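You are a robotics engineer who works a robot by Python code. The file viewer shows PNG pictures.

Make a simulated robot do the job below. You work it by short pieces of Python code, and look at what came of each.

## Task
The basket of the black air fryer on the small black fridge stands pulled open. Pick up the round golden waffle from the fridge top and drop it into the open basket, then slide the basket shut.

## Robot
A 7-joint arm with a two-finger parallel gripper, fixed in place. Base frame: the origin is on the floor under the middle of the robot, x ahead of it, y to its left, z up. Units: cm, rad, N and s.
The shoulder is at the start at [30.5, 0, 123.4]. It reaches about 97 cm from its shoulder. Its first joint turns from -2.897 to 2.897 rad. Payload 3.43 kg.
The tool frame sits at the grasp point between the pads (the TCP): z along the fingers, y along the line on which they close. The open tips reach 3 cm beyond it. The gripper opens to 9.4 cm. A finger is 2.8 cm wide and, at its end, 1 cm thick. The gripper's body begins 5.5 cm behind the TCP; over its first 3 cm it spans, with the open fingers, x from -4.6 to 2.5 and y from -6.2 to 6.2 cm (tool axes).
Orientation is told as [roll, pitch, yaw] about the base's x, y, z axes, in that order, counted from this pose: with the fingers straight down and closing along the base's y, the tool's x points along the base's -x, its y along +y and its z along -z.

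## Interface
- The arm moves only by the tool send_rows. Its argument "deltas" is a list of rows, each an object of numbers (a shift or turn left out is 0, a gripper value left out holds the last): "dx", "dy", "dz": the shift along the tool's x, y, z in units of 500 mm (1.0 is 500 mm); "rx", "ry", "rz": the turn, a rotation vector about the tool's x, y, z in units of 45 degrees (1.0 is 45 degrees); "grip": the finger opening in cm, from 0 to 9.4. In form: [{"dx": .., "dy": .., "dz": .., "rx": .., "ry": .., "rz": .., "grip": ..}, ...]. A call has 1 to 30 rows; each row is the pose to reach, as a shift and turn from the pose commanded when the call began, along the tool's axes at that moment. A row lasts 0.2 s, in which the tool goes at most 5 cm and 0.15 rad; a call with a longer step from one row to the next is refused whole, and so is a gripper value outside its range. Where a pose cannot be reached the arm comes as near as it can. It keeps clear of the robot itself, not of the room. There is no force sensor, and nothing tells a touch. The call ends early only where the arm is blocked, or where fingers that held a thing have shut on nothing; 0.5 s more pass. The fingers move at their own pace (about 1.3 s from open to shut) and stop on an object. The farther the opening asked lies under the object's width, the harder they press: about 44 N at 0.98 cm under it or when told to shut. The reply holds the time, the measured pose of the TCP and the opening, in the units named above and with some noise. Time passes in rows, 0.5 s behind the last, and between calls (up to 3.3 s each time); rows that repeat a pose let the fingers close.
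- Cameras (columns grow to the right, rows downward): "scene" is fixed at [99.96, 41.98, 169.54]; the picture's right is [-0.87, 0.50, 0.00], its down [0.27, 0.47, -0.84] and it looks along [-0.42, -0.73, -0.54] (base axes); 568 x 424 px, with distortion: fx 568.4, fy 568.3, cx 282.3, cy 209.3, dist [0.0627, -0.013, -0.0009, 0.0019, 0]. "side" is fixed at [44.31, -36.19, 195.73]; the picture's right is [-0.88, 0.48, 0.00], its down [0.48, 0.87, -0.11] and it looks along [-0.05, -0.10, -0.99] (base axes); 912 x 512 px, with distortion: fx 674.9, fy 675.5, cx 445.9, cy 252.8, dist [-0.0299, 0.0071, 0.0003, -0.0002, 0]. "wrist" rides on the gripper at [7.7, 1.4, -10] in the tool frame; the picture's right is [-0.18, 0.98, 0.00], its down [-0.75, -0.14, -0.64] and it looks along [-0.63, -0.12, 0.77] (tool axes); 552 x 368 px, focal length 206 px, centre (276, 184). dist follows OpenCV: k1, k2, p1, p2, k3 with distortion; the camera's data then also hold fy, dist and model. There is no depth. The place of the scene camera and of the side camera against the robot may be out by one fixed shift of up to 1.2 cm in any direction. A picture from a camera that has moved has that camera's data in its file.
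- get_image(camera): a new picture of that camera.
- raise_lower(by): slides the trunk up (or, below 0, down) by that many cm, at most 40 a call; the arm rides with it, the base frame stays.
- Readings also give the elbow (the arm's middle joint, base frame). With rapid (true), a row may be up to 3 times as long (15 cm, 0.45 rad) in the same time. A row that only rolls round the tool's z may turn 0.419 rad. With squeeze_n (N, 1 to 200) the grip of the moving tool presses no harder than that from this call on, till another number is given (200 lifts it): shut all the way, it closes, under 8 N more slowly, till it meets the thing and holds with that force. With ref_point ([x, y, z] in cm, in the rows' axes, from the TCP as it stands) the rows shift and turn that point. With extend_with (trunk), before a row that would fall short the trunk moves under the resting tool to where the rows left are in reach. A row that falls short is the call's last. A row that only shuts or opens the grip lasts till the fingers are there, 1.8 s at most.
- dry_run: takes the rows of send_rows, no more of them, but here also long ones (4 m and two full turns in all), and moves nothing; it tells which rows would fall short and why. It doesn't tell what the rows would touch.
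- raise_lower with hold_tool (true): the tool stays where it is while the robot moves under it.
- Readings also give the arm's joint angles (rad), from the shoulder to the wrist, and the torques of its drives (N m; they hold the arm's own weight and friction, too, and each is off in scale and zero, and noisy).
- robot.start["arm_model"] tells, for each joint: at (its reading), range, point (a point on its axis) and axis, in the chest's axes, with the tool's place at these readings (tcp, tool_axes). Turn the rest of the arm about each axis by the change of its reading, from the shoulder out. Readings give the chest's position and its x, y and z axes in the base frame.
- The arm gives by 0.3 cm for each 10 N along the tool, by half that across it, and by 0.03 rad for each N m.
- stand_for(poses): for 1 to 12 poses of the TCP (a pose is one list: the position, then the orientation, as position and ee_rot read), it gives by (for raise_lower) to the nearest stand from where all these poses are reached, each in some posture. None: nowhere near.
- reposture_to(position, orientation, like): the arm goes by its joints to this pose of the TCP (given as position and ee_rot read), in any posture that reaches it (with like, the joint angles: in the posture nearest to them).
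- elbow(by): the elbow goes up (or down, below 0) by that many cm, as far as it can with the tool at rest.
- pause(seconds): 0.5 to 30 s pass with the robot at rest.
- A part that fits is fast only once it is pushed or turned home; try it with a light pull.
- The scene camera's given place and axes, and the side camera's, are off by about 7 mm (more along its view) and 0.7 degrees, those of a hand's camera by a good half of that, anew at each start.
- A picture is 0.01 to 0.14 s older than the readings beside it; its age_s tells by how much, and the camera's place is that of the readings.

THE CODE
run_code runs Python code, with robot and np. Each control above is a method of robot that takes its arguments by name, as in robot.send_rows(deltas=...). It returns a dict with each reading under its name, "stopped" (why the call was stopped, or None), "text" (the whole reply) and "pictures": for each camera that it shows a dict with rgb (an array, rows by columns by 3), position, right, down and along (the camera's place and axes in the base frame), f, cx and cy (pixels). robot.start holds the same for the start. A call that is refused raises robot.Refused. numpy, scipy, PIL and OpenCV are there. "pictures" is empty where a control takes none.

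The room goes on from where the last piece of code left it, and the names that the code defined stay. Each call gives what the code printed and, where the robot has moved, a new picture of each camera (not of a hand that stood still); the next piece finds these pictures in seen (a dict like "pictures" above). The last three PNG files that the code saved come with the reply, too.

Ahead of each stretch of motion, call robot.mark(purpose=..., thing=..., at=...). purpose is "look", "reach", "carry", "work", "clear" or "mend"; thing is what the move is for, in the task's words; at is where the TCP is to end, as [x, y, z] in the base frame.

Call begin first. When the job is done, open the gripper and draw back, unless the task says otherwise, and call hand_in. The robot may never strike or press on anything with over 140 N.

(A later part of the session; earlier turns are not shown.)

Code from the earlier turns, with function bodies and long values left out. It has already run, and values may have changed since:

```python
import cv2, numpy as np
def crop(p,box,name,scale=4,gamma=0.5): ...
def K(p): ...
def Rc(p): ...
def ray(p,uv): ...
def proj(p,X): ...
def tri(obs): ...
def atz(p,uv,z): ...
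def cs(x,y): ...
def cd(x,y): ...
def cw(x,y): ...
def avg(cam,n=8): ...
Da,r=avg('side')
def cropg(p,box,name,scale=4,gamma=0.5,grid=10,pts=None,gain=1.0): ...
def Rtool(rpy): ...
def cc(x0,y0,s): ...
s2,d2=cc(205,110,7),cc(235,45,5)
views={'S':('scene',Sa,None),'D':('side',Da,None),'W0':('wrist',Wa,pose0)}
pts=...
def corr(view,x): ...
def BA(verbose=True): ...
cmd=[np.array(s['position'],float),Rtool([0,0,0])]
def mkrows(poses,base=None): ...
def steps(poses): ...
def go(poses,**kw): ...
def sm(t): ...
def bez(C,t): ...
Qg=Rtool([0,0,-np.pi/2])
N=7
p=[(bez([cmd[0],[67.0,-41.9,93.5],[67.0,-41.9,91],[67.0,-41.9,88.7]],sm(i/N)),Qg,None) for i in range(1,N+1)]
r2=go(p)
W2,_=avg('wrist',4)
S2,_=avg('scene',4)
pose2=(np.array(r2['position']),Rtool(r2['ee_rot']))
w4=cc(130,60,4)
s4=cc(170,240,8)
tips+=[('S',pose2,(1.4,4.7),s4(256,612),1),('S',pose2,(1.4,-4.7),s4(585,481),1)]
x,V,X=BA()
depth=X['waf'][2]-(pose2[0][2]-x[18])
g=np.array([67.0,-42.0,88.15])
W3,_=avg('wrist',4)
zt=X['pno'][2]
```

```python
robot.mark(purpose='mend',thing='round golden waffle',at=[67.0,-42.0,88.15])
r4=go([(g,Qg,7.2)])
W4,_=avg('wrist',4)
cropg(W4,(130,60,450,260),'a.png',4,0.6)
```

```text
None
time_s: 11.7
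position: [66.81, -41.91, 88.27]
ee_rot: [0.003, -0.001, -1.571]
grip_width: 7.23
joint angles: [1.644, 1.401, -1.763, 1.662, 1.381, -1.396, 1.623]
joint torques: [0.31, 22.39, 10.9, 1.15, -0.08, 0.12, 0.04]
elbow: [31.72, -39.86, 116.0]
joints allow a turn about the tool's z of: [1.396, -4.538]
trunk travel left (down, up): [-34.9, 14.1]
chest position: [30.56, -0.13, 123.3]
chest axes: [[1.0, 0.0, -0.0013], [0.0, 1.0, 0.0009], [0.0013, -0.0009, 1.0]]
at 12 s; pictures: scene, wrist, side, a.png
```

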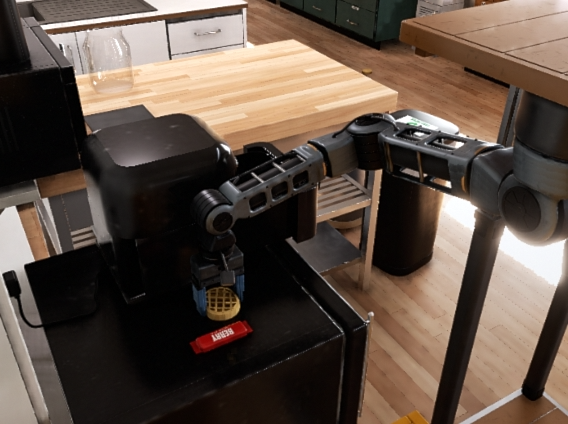

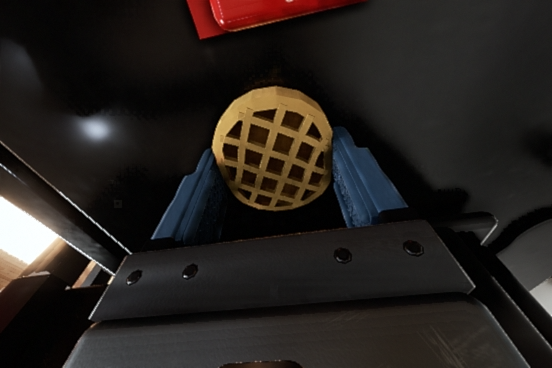

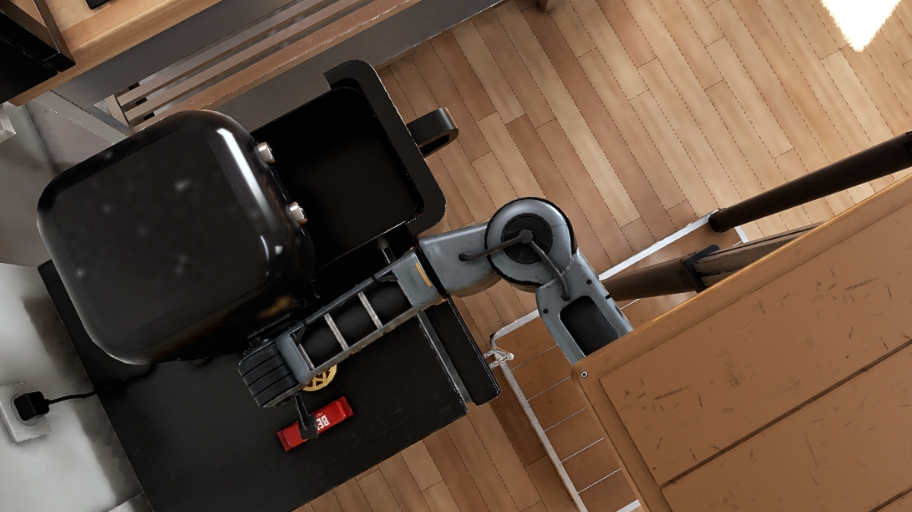

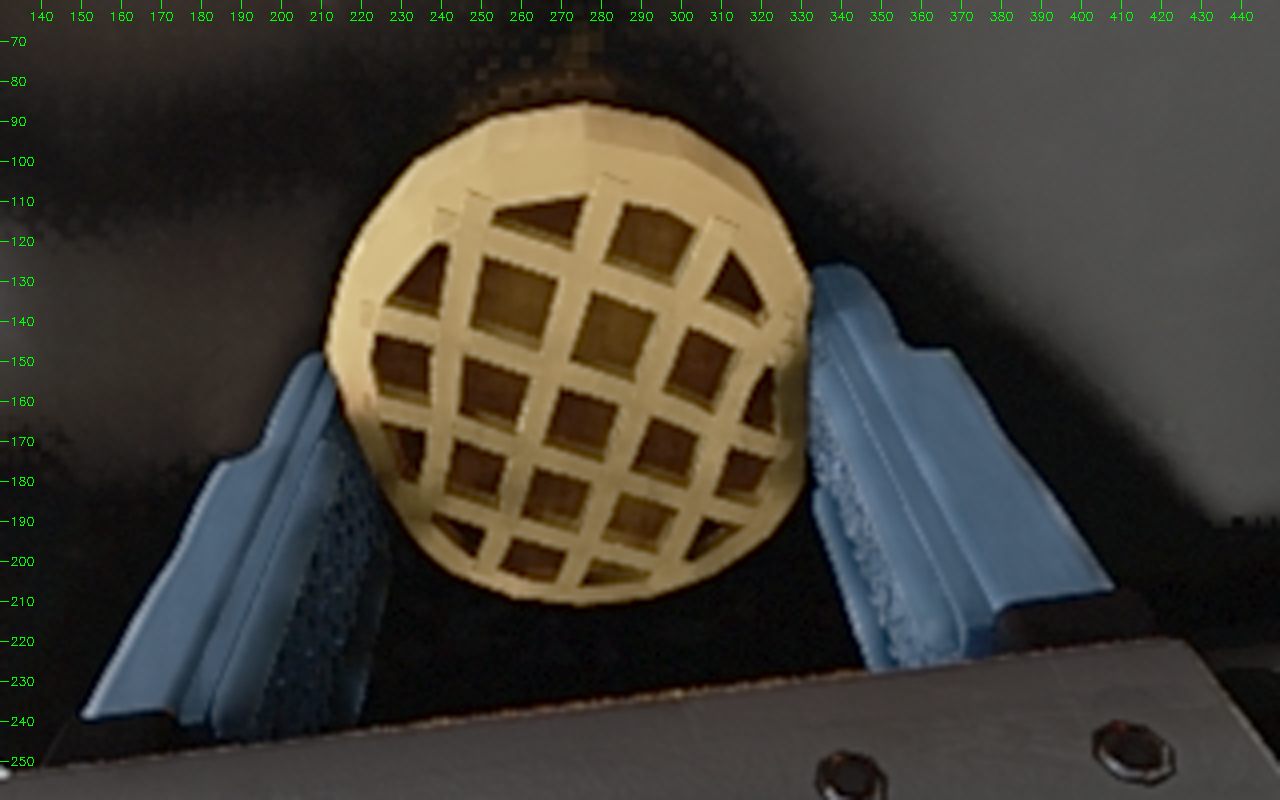

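```python
from scipy.interpolate import BSpline
def spl(C,k=3):
    C=np.array(C,float);n=len(C);k=min(k,n-1)
    b=BSpline(np.r_[[0]*k,np.linspace(0,1,n-k+1),[1]*k],C,k)
    u=np.linspace(0,1,600);P=b(u);L=np.r_[0,np.cumsum(np.linalg.norm(np.diff(P,axis=0),axis=1))]
    return lambda t:b(np.interp(t*L[-1],L,u))
def boxpts(xr,yr,zr): return np.array([[a,b,c] for a in np.linspace(*xr,4) for b in np.linspace(*yr,5) for c in np.linspace(*zr,4)])
ang=np.linspace(0,2*np.pi,16,endpoint=False)
def cyl(r,zs): return np.array([[r*np.cos(a),r*np.sin(a),z] for a in ang for z in zs])
G=np.vstack([boxpts((-1.4,1.4),(-6.2,6.2),(-5.5,3)),boxpts((-2.5,2.5),(-6.8,6.8),(-12,-5.5)),boxpts((-4.8,0),(-3,3),(-13,-5.5)),boxpts((6,10.5),(-.3,3.2),(-13.5,-8.8)),cyl(4.6,(-13,-16)),cyl(5.8,(-18,-21,-24))])
WF=cyl(4.5,(1,3))
def bd(P,lo,hi): return np.linalg.norm(np.maximum(0,np.maximum(np.array(lo)-P,P-np.array(hi))),axis=1).min()
obs={'fryer':([53.8,-76.8,86],[83,-49.9,120]),'near':([39,-52.4,86],[58,-49.9,102.2]),'front':([36.3,-76.8,88],[39.8,-49.9,102.2]),'far':([39,-76.8,86],[58,-73.9,102.2]),'handle':([29.3,-65.3,89],[36.4,-61.2,101])}
def clear(path,pts_):
    return {k:round(min(bd(p+pts_@Q.T,*b) for p,Q,_ in path),1) for k,b in obs.items()}
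f=spl([cmd[0],[67,-41.8,96],[63,-40,106],[47,-40.5,109.5],[45,-53,109.5],[45.8,-62,109.5],[46,-63.1,106.5]])
N=24
path2=[(f(sm(i/N)),Rtool([0,0,-np.pi/2*(1-sm((i-3)/17))]),None) for i in range(1,N+1)]
print(steps(path2),clear(path2,np.vstack([G,WF])))
for p,Q,_ in path2: print(p.round(1),end=' ')
print(robot.dry_run(deltas=mkrows(path2+[([46,-63.1,z],Rtool([0,0,0]),None) for z in (102,98,95)]))['text'])
```

```text
(np.float64(3.3482012584160765), 0.13843981467579713) {'fryer': np.float64(2.1), 'near': np.float64(4.0), 'front': np.float64(2.1), 'far': np.float64(4.8), 'handle': np.float64(5.7)}
[ 67.  -42.   88.4] [ 67.  -42.   89.2] [ 66.9 -41.9  90.5] [ 66.8 -41.8  92.1] [ 66.5 -41.7  94.1] [ 66.  -41.5  96.5] [ 65.1 -41.2  98.9] [ 63.7 -40.9 101.4] [ 61.7 -40.6 103.7] [ 59.1 -40.4 105.6] [ 56.2 -40.5 107. ] [ 53.  -40.9 108.1] [ 50.  -42.1 108.8] [ 47.6 -44.3 109.2] [ 46.3 -47.2 109.4] [ 45.7 -50.2 109.5] [ 45.5 -53.1 109.5] [ 45.5 -55.8 109.5] [ 45.6 -58.1 109.3] [ 45.7 -60.1 108.9] [ 45.8 -61.7 108.3] [ 45.9 -62.6 107.4] [ 46.  -63.  106.8] [ 46.  -63.1 106.5] every row is in reach
at 12 s; pictures: scene, wrist, side
```

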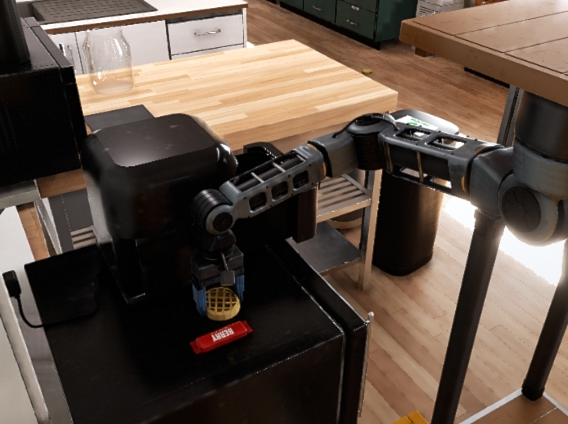

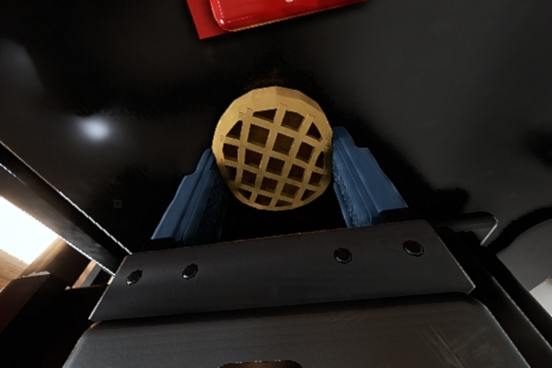

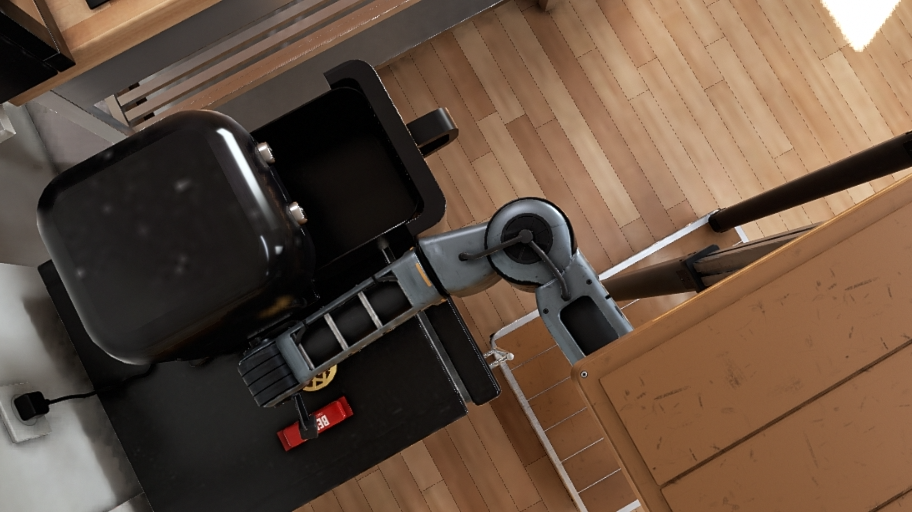

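```python
robot.mark(purpose='carry',thing='round golden waffle',at=[46,-63.1,94.5])
r5=go(path2)
W5,_=avg('wrist');S5,_=avg('scene');D5,_=avg('side')
cropg(W5,(0,0,552,368),'a.png',3,0.45,grid=20)
cropg(S5,(190,40,370,280),'b.png',5,0.5)
cropg(D5,(200,20,560,320),'c.png',4,0.5,grid=20)
```

```text
None
time_s: 16.9
position: [45.88, -63.0, 106.51]
ee_rot: [0.002, -0.001, -0.002]
grip_width: 7.27
joint angles: [1.95, 1.59, -1.494, 1.319, 1.573, -1.649, -0.63]
joint torques: [0.64, 26.22, 10.61, 0.07, -0.18, 0.11, 0.06]
elbow: [19.25, -39.07, 124.45]
joints allow a turn about the tool's z of: [3.665, -2.269]
trunk travel left (down, up): [-34.9, 14.1]
chest position: [30.67, -0.12, 123.21]
chest axes: [[1.0, 0.0, -0.001], [0.0, 1.0, 0.0011], [0.001, -0.0011, 1.0]]
at 17 s; pictures: scene, wrist, side, a.png, b.png, c.png
```

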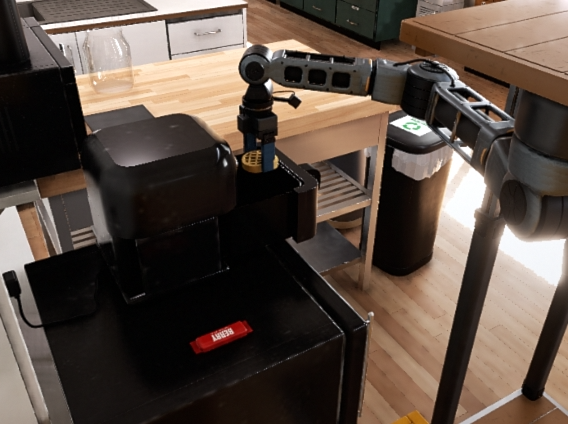

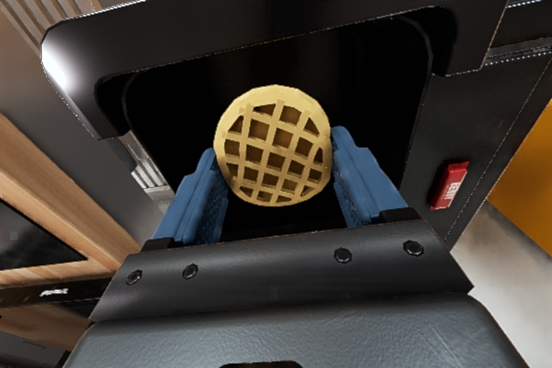

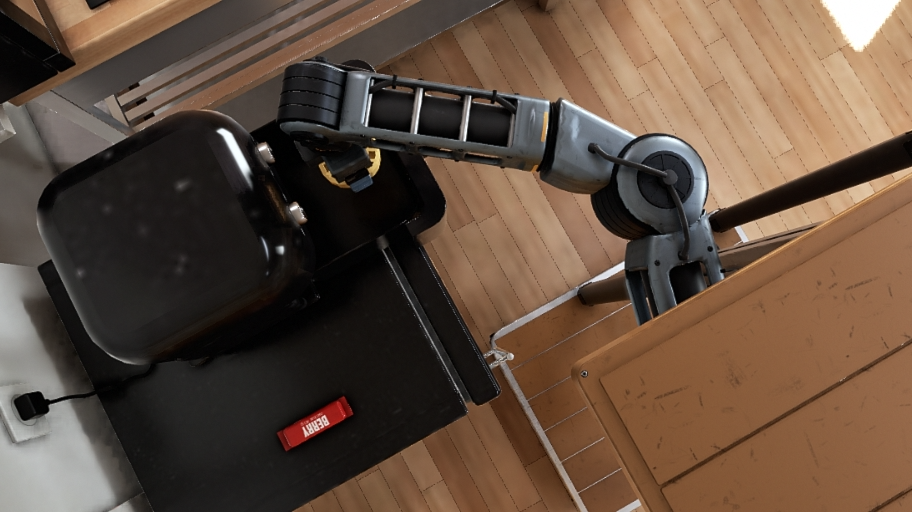

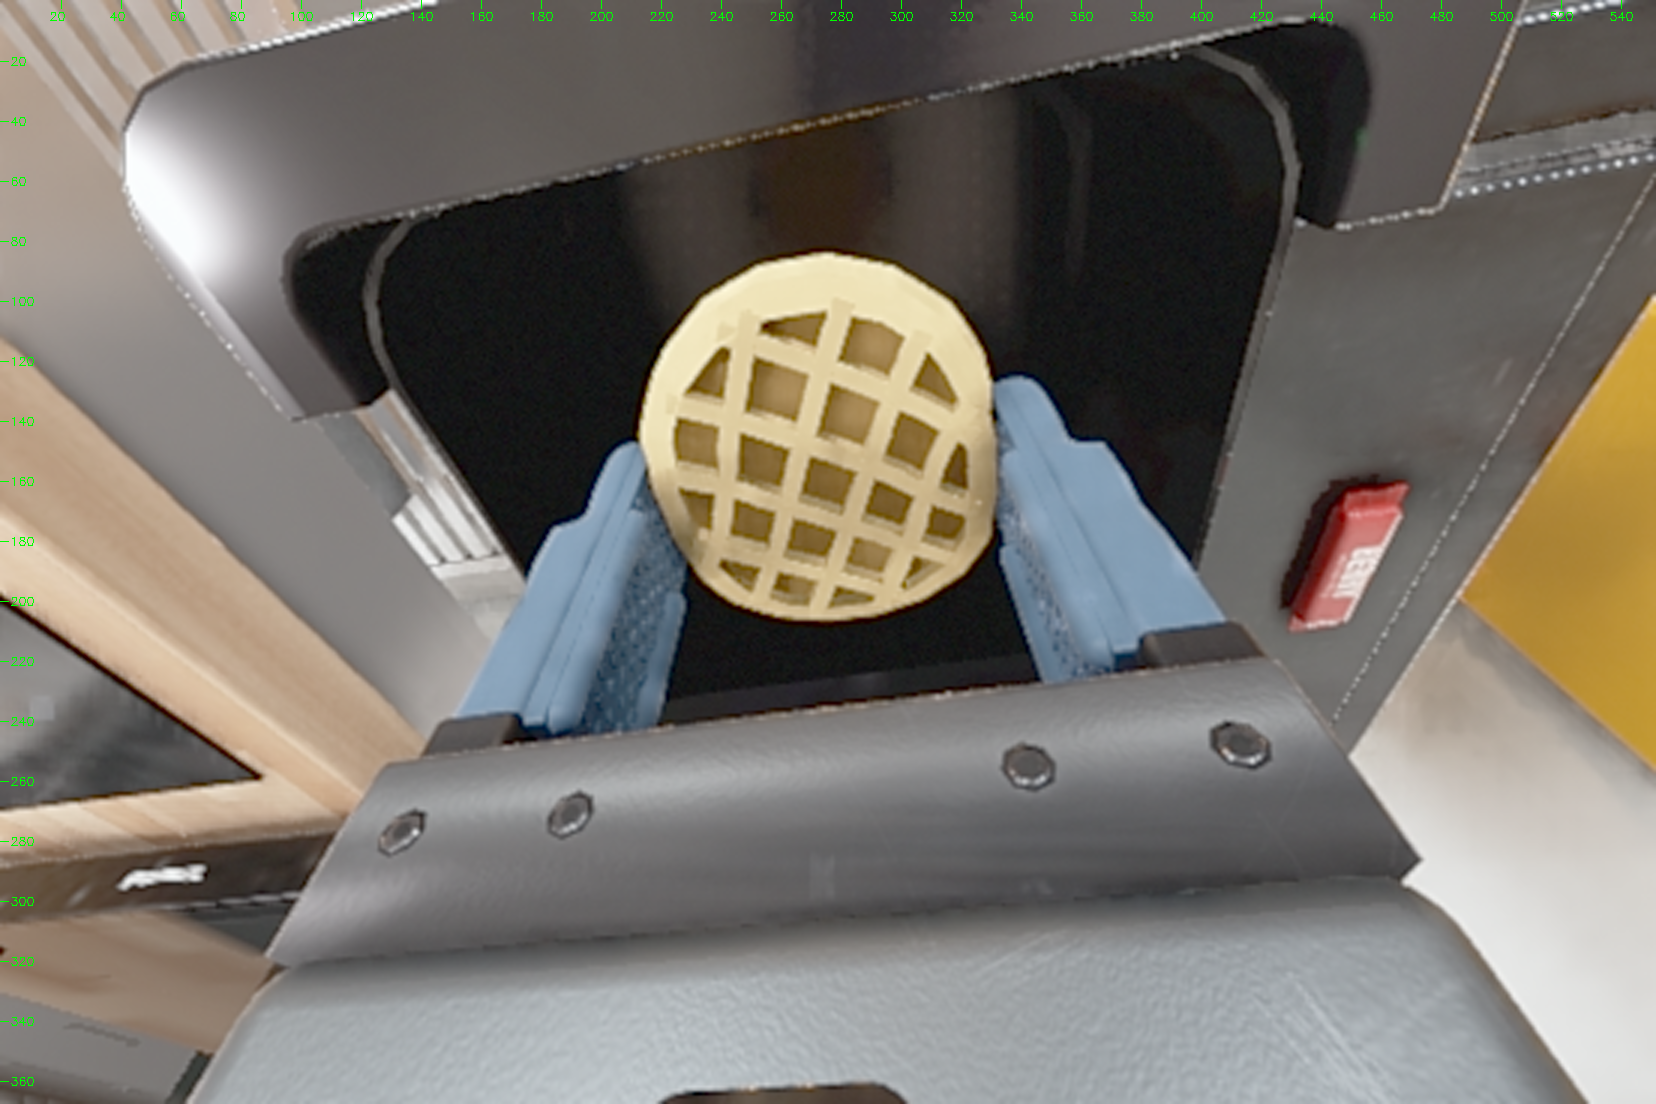

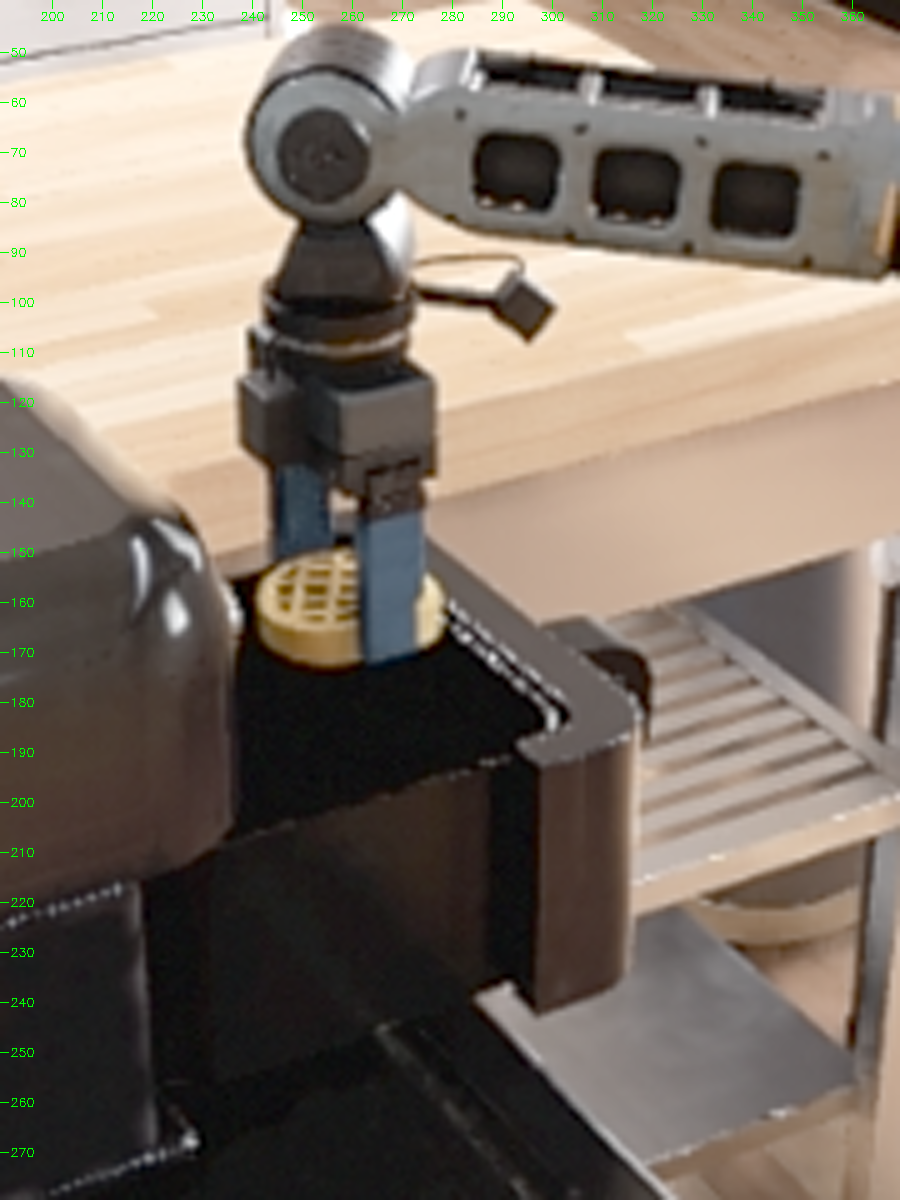

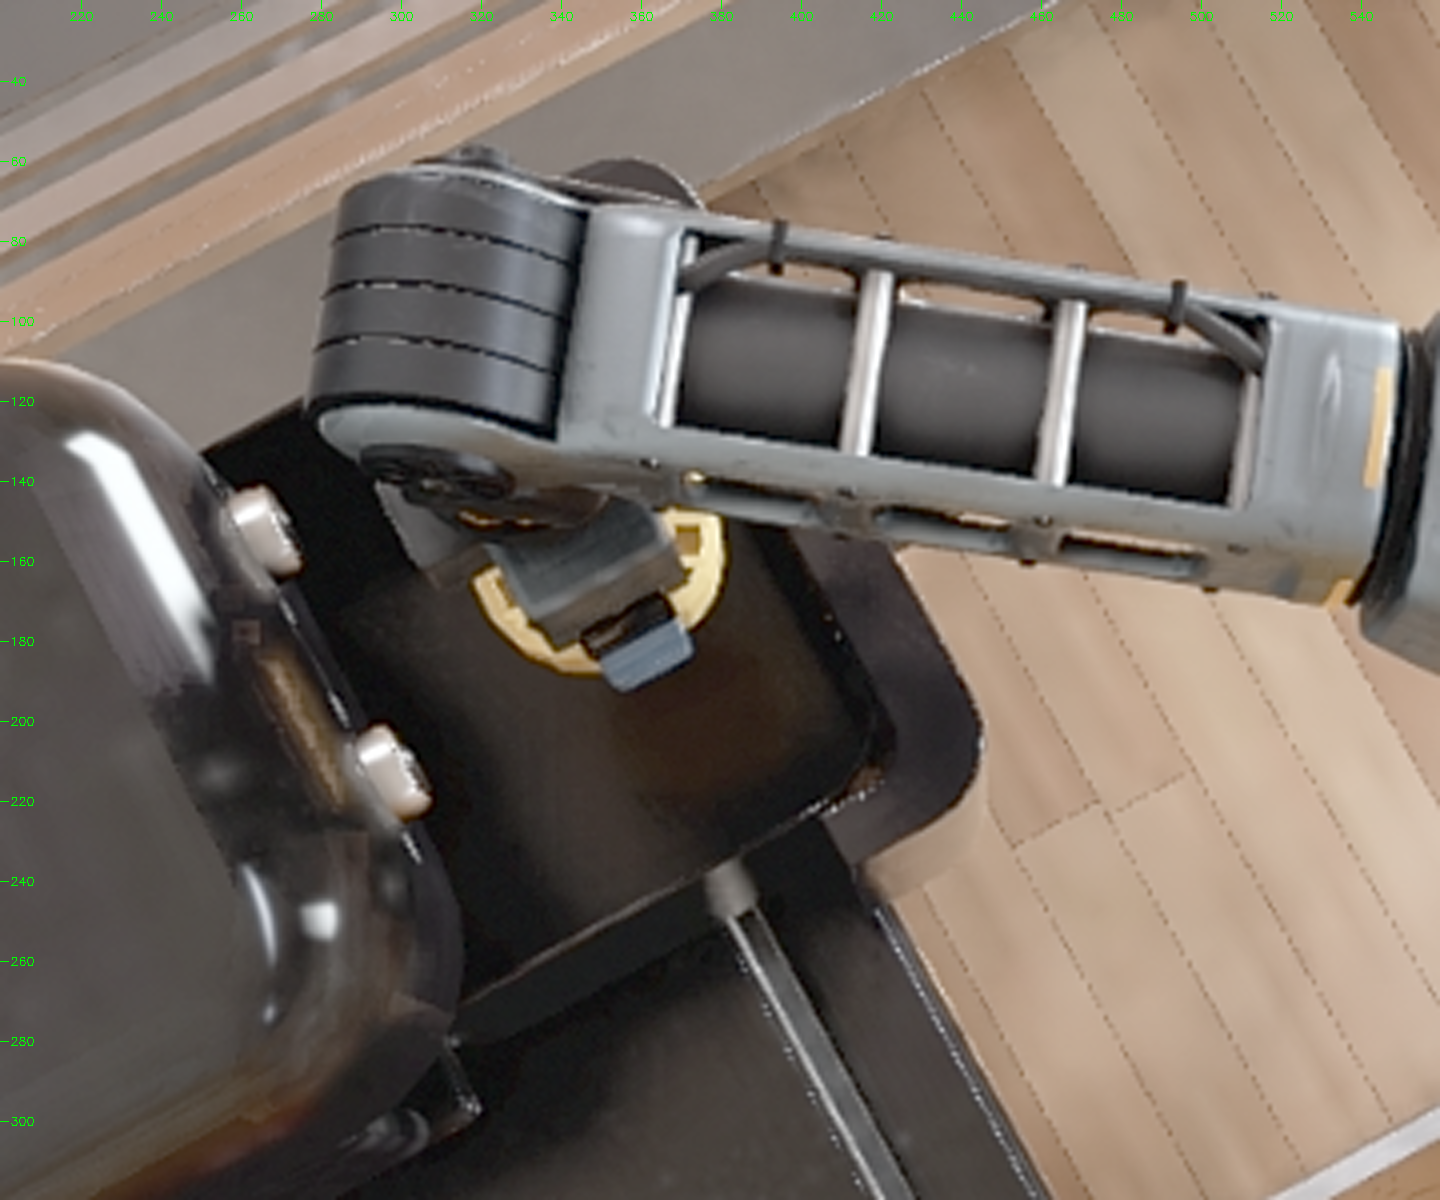

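```python
pose5=(np.array(r5['position']),Rtool(r5['ee_rot']))
views['W5']=('wrist',W5,pose5);w5=cc(0,0,3)
pts['pno']['W5']=w5(1441,208);pts['pni']['W5']=w5(1337,229)
pts['pfo']={'W5':w5(291,420),'D':d2(441,143)};pts['pfi']={'W5':w5(352,408),'D':d2(478,203)}
x,V,X=BA()
zt=X['pno'][2]
for uv in [(420,212),(830,121),(1180,44),(250,45),(430,3)]: print(atz(V['W5'],w5(*uv),zt))
for z in (70,74,78,82): print('mirror',atz(V['D'],(376,196),z))
for z in (zt-1,zt-2,zt-3):
  for n,uv in dict(h1=(860,400),h2=(915,500),h3=(1055,312),h4=(1115,420)).items(): print(n,atz(V['D'],d2(*uv),z),proj(V['S'],atz(V['D'],d2(*uv),z)).round(1))
cropg(S5,(285,150,335,210),'a.png',16,0.5)
cropg(Da,(395,95,470,170),'b.png',12,0.5)
```

```text
cost 26.384389086959054 163 max 2.0065049679646205
[[ 0.016 -0.003 -0.002  0.618  0.018 -0.307]
 [ 0.001 -0.004  0.005  0.496 -0.194 -0.877]
 [-0.008  0.002 -0.007 -0.303 -0.006 -0.102]] tip 2.31 0.27
waf [ 66.92 -41.98  87.31] [0.05 0.08 0.28]
A [ 76.63 -34.87  86.35] [0.1  0.12 0.32]
B [ 76.55 -31.54  86.22] [0.1  0.12 0.34]
C [ 64.38 -34.91  86.38] [0.06 0.06 0.32]
Dd [ 64.28 -31.64  86.22] [0.12 0.17 0.34]
tB [ 68.31 -32.12  87.05] [0.1  0.12 0.35]
tY [ 72.74 -32.1   87.08] [0.1  0.12 0.35]
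base [ 60.61 -50.18  87.18] [0.08 0.14 0.33]
pno [ 43.17 -49.77 102.4 ] [0.07 0.11 0.28]
pni [ 43.19 -51.79 102.47] [0.07 0.1  0.29]
pnb [ 43.07 -49.8   88.46] [0.1  0.13 0.37]
c1 [ 66.31 -39.76  87.31] [0.05 0.07 0.29]
c2 [ 69.12 -41.33  87.31] [0.05 0.08 0.29]
c3 [ 64.72 -42.61  87.31] [0.05 0.08 0.28]
c4 [ 67.57 -44.15  87.31] [0.05 0.09 0.28]
pfo [ 43.31 -76.65 101.92] [0.12 0.32 0.44]
pfi [ 43.12 -74.4  102.46] [0.13 0.31 0.45]
[ 39.52 -70.26 102.4 ]
[ 39.51 -61.82 102.4 ]
[ 39.51 -55.51 102.4 ]
[ 36.61 -71.63 102.4 ]
[ 36.67 -68.22 102.4 ]
mirror [ 44.98 -64.38  70.  ]
mirror [ 44.97 -63.48  74.  ]
mirror [ 44.97 -62.59  78.  ]
mirror [ 44.96 -61.69  82.  ]
h1 [ 36.27 -64.38 101.4 ] [[290.8 162. ]]
h2 [ 36.28 -61.05 101.4 ] [[297.7 167.7]]
h3 [ 30.16 -63.99 101.4 ] [[312.4 156.9]]
h4 [ 30.18 -60.38 101.4 ] [[320.2 163. ]]
h1 [ 36.18 -64.68 100.4 ] [[290.4 165. ]]
h2 [ 36.19 -61.32 100.4 ] [[297.4 170.8]]
h3 [ 30.   -64.28 100.4 ] [[312.2 159.8]]
h4 [ 30.02 -60.64 100.4 ] [[320.  165.9]]
h1 [ 36.09 -64.98  99.4 ] [[290.1 167.9]]
h2 [ 36.1  -61.58  99.4 ] [[297.1 173.8]]
h3 [ 29.84 -64.58  99.4 ] [[312.  162.6]]
h4 [ 29.86 -60.89  99.4 ] [[319.8 168.8]]
at 17 s; pictures: a.png, b.png
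```

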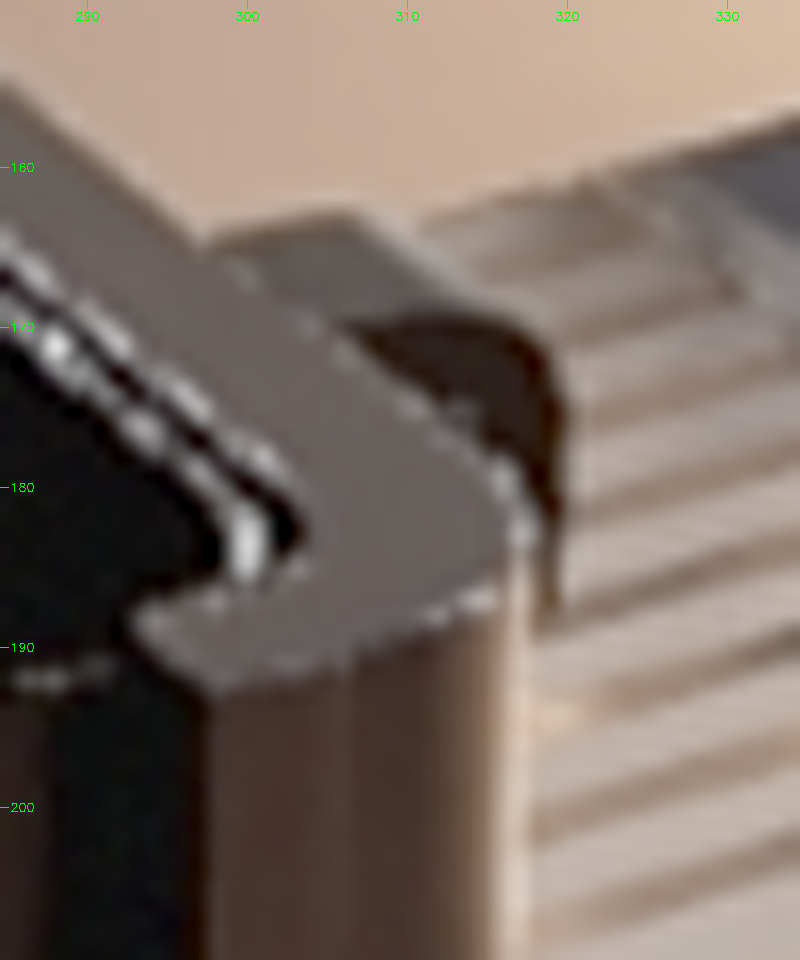

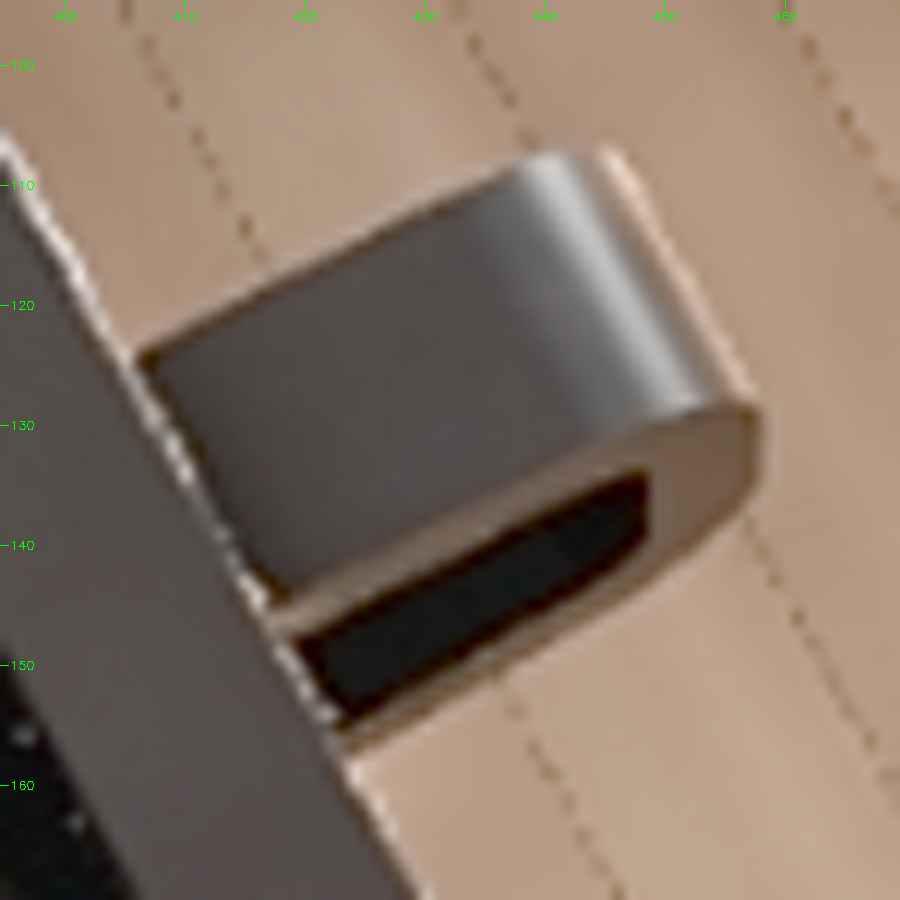

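```python
Q0=Rtool([0,0,0]);N=8
a=cmd[0].copy();b=np.array([46.5,-63.2,95.0])
robot.mark(purpose='carry',thing='round golden waffle',at=list(b))
p=[(a+(b-a)*sm(i/N),Q0,None) for i in range(1,N+1)]+[(b,Q0,9.4)]
print(clear(p,np.vstack([G,WF])))
r6=go(p)
W6,_=avg('wrist',4);D6,_=avg('side',4)
cropg(W6,(0,0,552,368),'a.png',2,0.45,grid=20)
cropg(D6,(200,20,560,320),'c.png',3,0.5,grid=20)
for pitch in (0,-.1,.1):
    f=spl([b,[46.3,-63.2,103],[45,-63.2,108.5],[35,-63.2,108.5],[26,-63.2,107],[26,-63.2,101],[26.3,-63.2,96.5]]);N=20
    path3=[(f(sm(i/N)),Rtool([0,pitch*sm((i-8)/12),0]),None) for i in range(1,N+1)]
    print(pitch,clear(path3,G),robot.dry_run(deltas=mkrows(path3+[([xx,-63.2,96.5],Rtool([0,pitch,0]),None) for xx in (30,35,40,46)]))['text'])
print([p[0].round(1) for p in path3])
```

```text
{'fryer': np.float64(1.5), 'near': np.float64(4.0), 'front': np.float64(1.6), 'far': np.float64(3.9), 'handle': np.float64(2.8)}
None
time_s: 19.4
position: [46.3, -63.25, 95.12]
ee_rot: [0.003, 0.001, 0.0]
grip_width: 9.39
joint angles: [1.934, 1.454, -1.604, 1.29, 1.47, -1.508, -0.641]
joint torques: [0.04, 25.97, 10.35, 0.48, -0.09, 0.04, 0.03]
elbow: [20.06, -38.97, 118.57]
joints allow a turn about the tool's z of: [3.665, -2.269]
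trunk travel left (down, up): [-34.9, 14.1]
chest position: [30.67, -0.11, 123.2]
chest axes: [[1.0, 0.0, -0.001], [0.0, 1.0, 0.0011], [0.001, -0.0011, 1.0]]
0 {'fryer': np.float64(1.5), 'near': np.float64(4.0), 'front': np.float64(1.9), 'far': np.float64(3.9), 'handle': np.float64(1.0)} would fall short: row 12, 13, 14, 15, 16, 17, 18, 19, 20 (row 12: the arm would meet the robot's body; short by 1.9 cm and 0.0 rad; another posture of the arm reaches the last pose; with extend_with the robot looks for a place from which the rows are in reach)
-0.1 {'fryer': np.float64(1.5), 'near': np.float64(4.0), 'front': np.float64(1.9), 'far': np.float64(3.9), 'handle': np.float64(1.3)} would fall short: row 12, 13, 14, 15, 16, 17, 18, 19, 20, 21 (row 12: the arm would meet the robot's body; short by 1.9 cm and 0.0 rad; another posture of the arm reaches the last pose; with extend_with the robot looks for a place from which the rows are in reach)
0.1 {'fryer': np.float64(1.5), 'near': np.float64(4.0), 'front': np.float64(1.9), 'far': np.float64(3.9), 'handle': np.float64(0.5)} would fall short: row 12, 13, 14, 15, 16, 17, 18, 19, 20, 21 (row 12: the arm would meet the robot's body; short by 1.8 cm and 0.0 rad; another posture of the arm reaches the last pose; with extend_with the robot looks for a place from which the rows are in reach)
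[array([ 46.5, -63.2,  95.3]), array([ 46.5, -63.2,  96.1]), array([ 46.4, -63.2,  97.4]), array([ 46.3, -63.2,  99.1]), array([ 46.1, -63.2, 101.1]), array([ 45.8, -63.2, 103.5]), array([ 44.9, -63.2, 105.9]), array([ 42.8, -63.2, 107.6]), array([ 40. , -63.2, 108.3]), array([ 37. , -63.2, 108.4]), array([ 34.1, -63.2, 108.2]), array([ 31.3, -63.2, 107.7]), array([ 28.7, -63.2, 106.7]), array([ 26.9, -63.2, 104.9]), array([ 26.3, -63.2, 102.6]), array([ 26.1, -63.2, 100.6]), array([ 26.2, -63.2,  98.9]), array([ 26.2, -63.2,  97.6]), array([ 26.3, -63.2,  96.8]), array([ 26.3, -63.2,  96.5])]
at 19 s; pictures: scene, wrist, side, a.png, c.png
```

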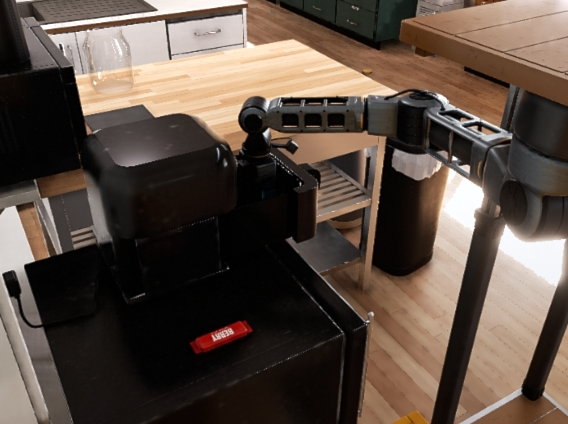

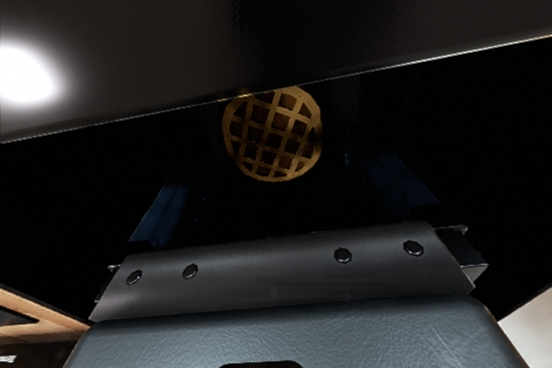

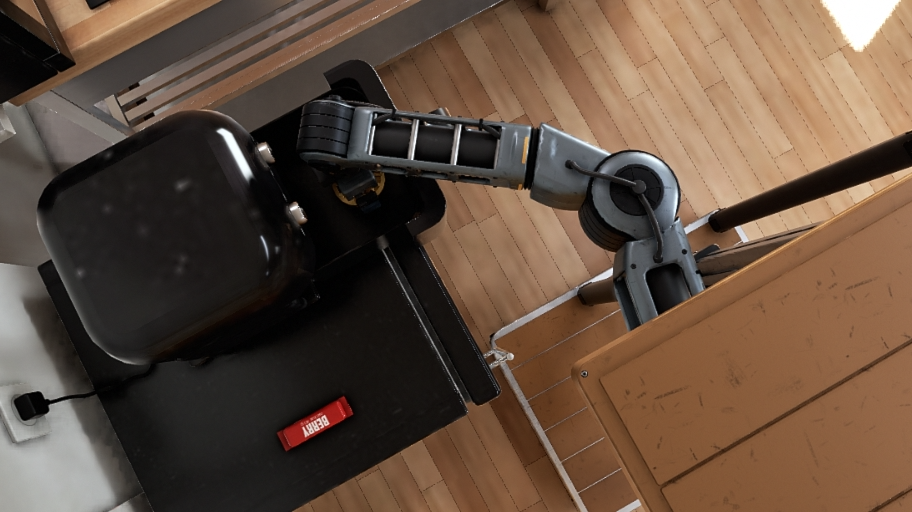

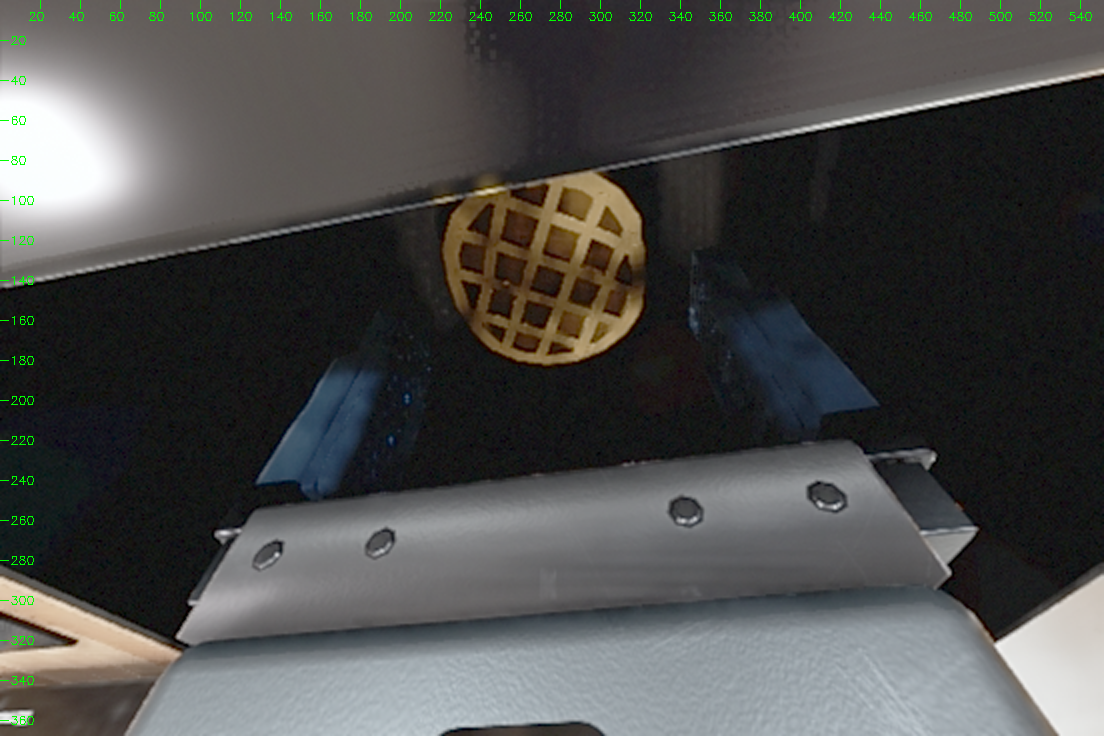

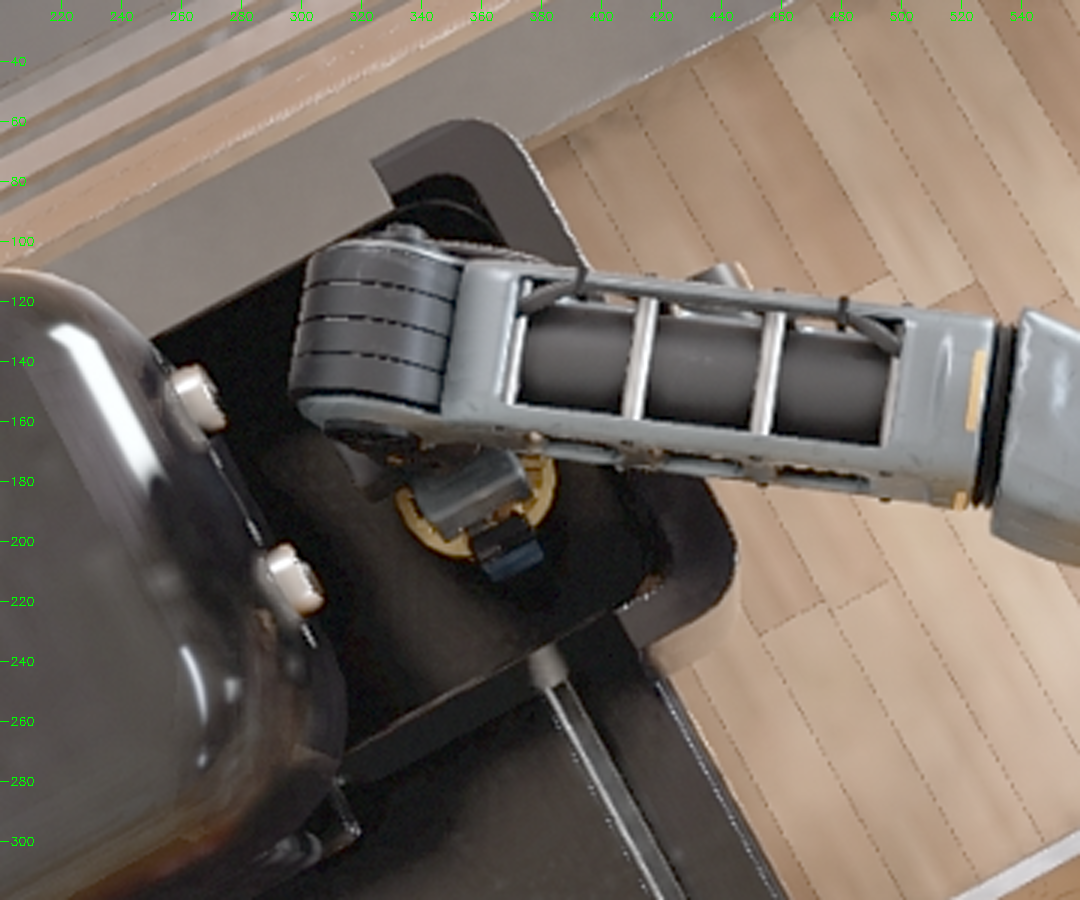

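```python
Gc=np.vstack([boxpts((-1.4,1.4),(-1.6,1.6),(-5.5,2.6)),G[80:]])
def mk3(roll,pitch=0,N=22):
    yy=-63.2-0.5*np.sin(roll)
    f=spl([b,[46.3,-63.2,103],[45.5,-63.2,108],[35,-63.2,108],[25.8,yy,106.5],[25.8,yy,101],[26.3,yy,96.0]])
    return [(f(sm(i/N)),Rtool([roll*sm((i-5)/10),pitch*sm((i-8)/12),0]),9.4*(1-float(np.clip((i-5)/9,0,1)))) for i in range(1,N+1)],yy
for roll in (.15,.2,.25,.3,.35,.4):
    path3,yy=mk3(roll)
    print(roll,Rtool([roll,0,0])[:,2].round(2),np.round(steps(path3),2),clear(path3,G),robot.dry_run(deltas=mkrows(path3+[([xx,yy,96.0],path3[-1][1],None) for xx in (30,35,40,46)]))['text'])
```

```text
0.15 [ 0.    0.15 -0.99] [2.68 0.02] {'fryer': np.float64(1.5), 'near': np.float64(4.0), 'front': np.float64(1.8), 'far': np.float64(3.9), 'handle': np.float64(0.4)} would fall short: row 15, 16, 17, 18, 19 (row 15: the arm would meet the robot's body; short by 1.2 cm and 0.0 rad; another posture of the arm reaches the last pose; with extend_with the robot looks for a place from which the rows are in reach)
0.2 [ 0.    0.2  -0.98] [2.68 0.03] {'fryer': np.float64(1.5), 'near': np.float64(4.0), 'front': np.float64(1.7), 'far': np.float64(3.9), 'handle': np.float64(0.4)} every row is in reach
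0.25 [ 0.    0.25 -0.97] [2.68 0.04] {'fryer': np.float64(1.5), 'near': np.float64(4.0), 'front': np.float64(1.5), 'far': np.float64(3.9), 'handle': np.float64(0.3)} every row is in reach
0.3 [ 0.    0.3  -0.96] [2.68 0.04] {'fryer': np.float64(1.5), 'near': np.float64(4.0), 'front': np.float64(1.3), 'far': np.float64(3.9), 'handle': np.float64(0.3)} every row is in reach
0.35 [ 0.    0.34 -0.94] [2.68 0.05] {'fryer': np.float64(1.5), 'near': np.float64(4.0), 'front': np.float64(1.2), 'far': np.float64(3.9), 'handle': np.float64(0.2)} every row is in reach
0.4 [ 0.    0.39 -0.92] [2.68 0.06] {'fryer': np.float64(1.5), 'near': np.float64(4.0), 'front': np.float64(1.0), 'far': np.float64(3.9), 'handle': np.float64(0.2)} every row is in reach
at 19 s; pictures: scene, wrist, side
```

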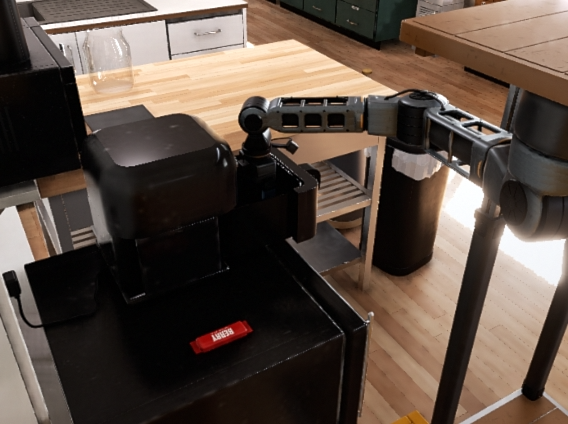

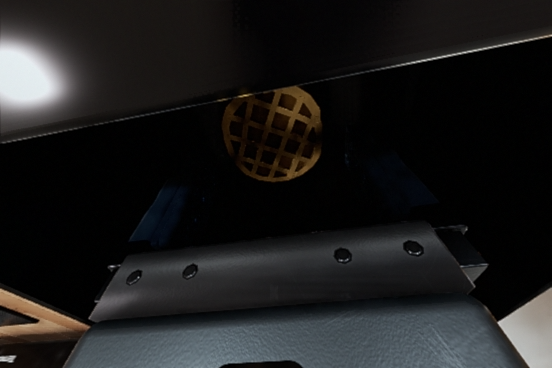

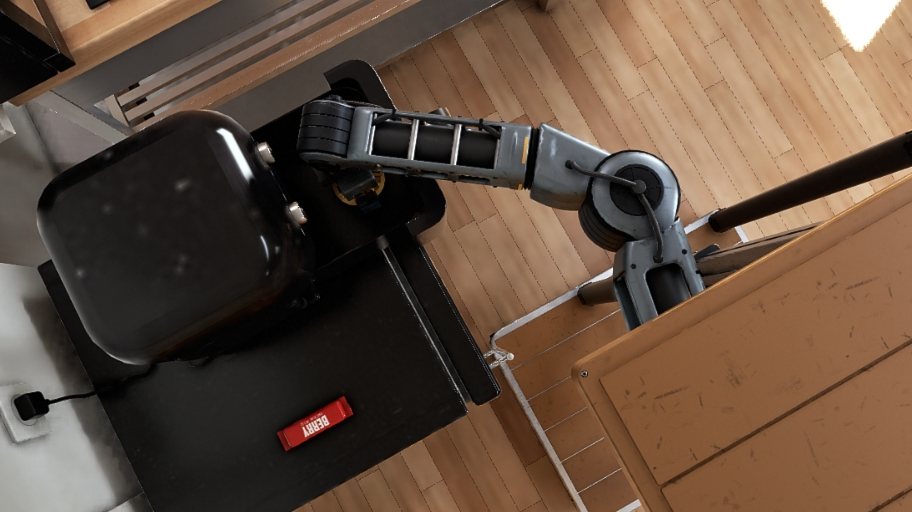

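```python
roll=0.3;yy=-63.4;N=20
f=spl([b,[46.3,-63.2,103],[45.5,-63.2,108.5],[35,-63.2,108.5],[25.8,yy,107],[25.8,yy,101.5],[26.5,yy,97.0]])
path3=[(f(sm(i/N)),Rtool([roll*sm((i-4)/9),0,0]),9.4*(1-float(np.clip((i-5)/9,0,1)))) for i in range(1,N+1)]
print(clear(path3,G),clear(path3[13:],Gc))
t=robot.dry_run(deltas=mkrows(path3+[([xx,yy,97.0],path3[-1][1],None) for xx in (30,35,40,46.5)]))['text'];print(t)
if t.startswith('every'):
    robot.mark(purpose='reach',thing='handle of the air fryer basket',at=[26.5,yy,97.0])
    r7=go(path3)
    W7,_=avg('wrist',4);D7,_=avg('side');S7,_=avg('scene')
    cropg(W7,(0,0,552,368),'a.png',2,0.45,grid=20)
    cropg(S7,(190,60,400,280),'b.png',5,0.5)
    cropg(D7,(235,20,535,320),'c.png',4,0.5,grid=20)
```

```text
{'fryer': np.float64(1.5), 'near': np.float64(4.0), 'front': np.float64(1.6), 'far': np.float64(3.9), 'handle': np.float64(1.1)} {'fryer': np.float64(21.3), 'near': np.float64(11.9), 'front': np.float64(5.0), 'far': np.float64(9.5), 'handle': np.float64(1.3)}
every row is in reach
None
time_s: 24.1
position: [26.2, -63.38, 97.18]
ee_rot: [0.301, 0.0, 0.001]
grip_width: 4.27
joint angles: [2.124, 1.518, -1.669, 1.049, 1.719, -1.723, -1.07]
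joint torques: [-0.5, 27.96, 9.0, -0.37, 0.02, -0.33, 0.02]
elbow: [12.82, -36.24, 120.87]
joints allow a turn about the tool's z of: [4.189, -1.92]
trunk travel left (down, up): [-34.9, 14.1]
chest position: [30.64, -0.11, 123.19]
chest axes: [[1.0, 0.0, -0.0008], [0.0, 1.0, 0.0011], [0.0008, -0.0011, 1.0]]
at 25 s; pictures: scene, wrist, side, a.png, b.png, c.png
```

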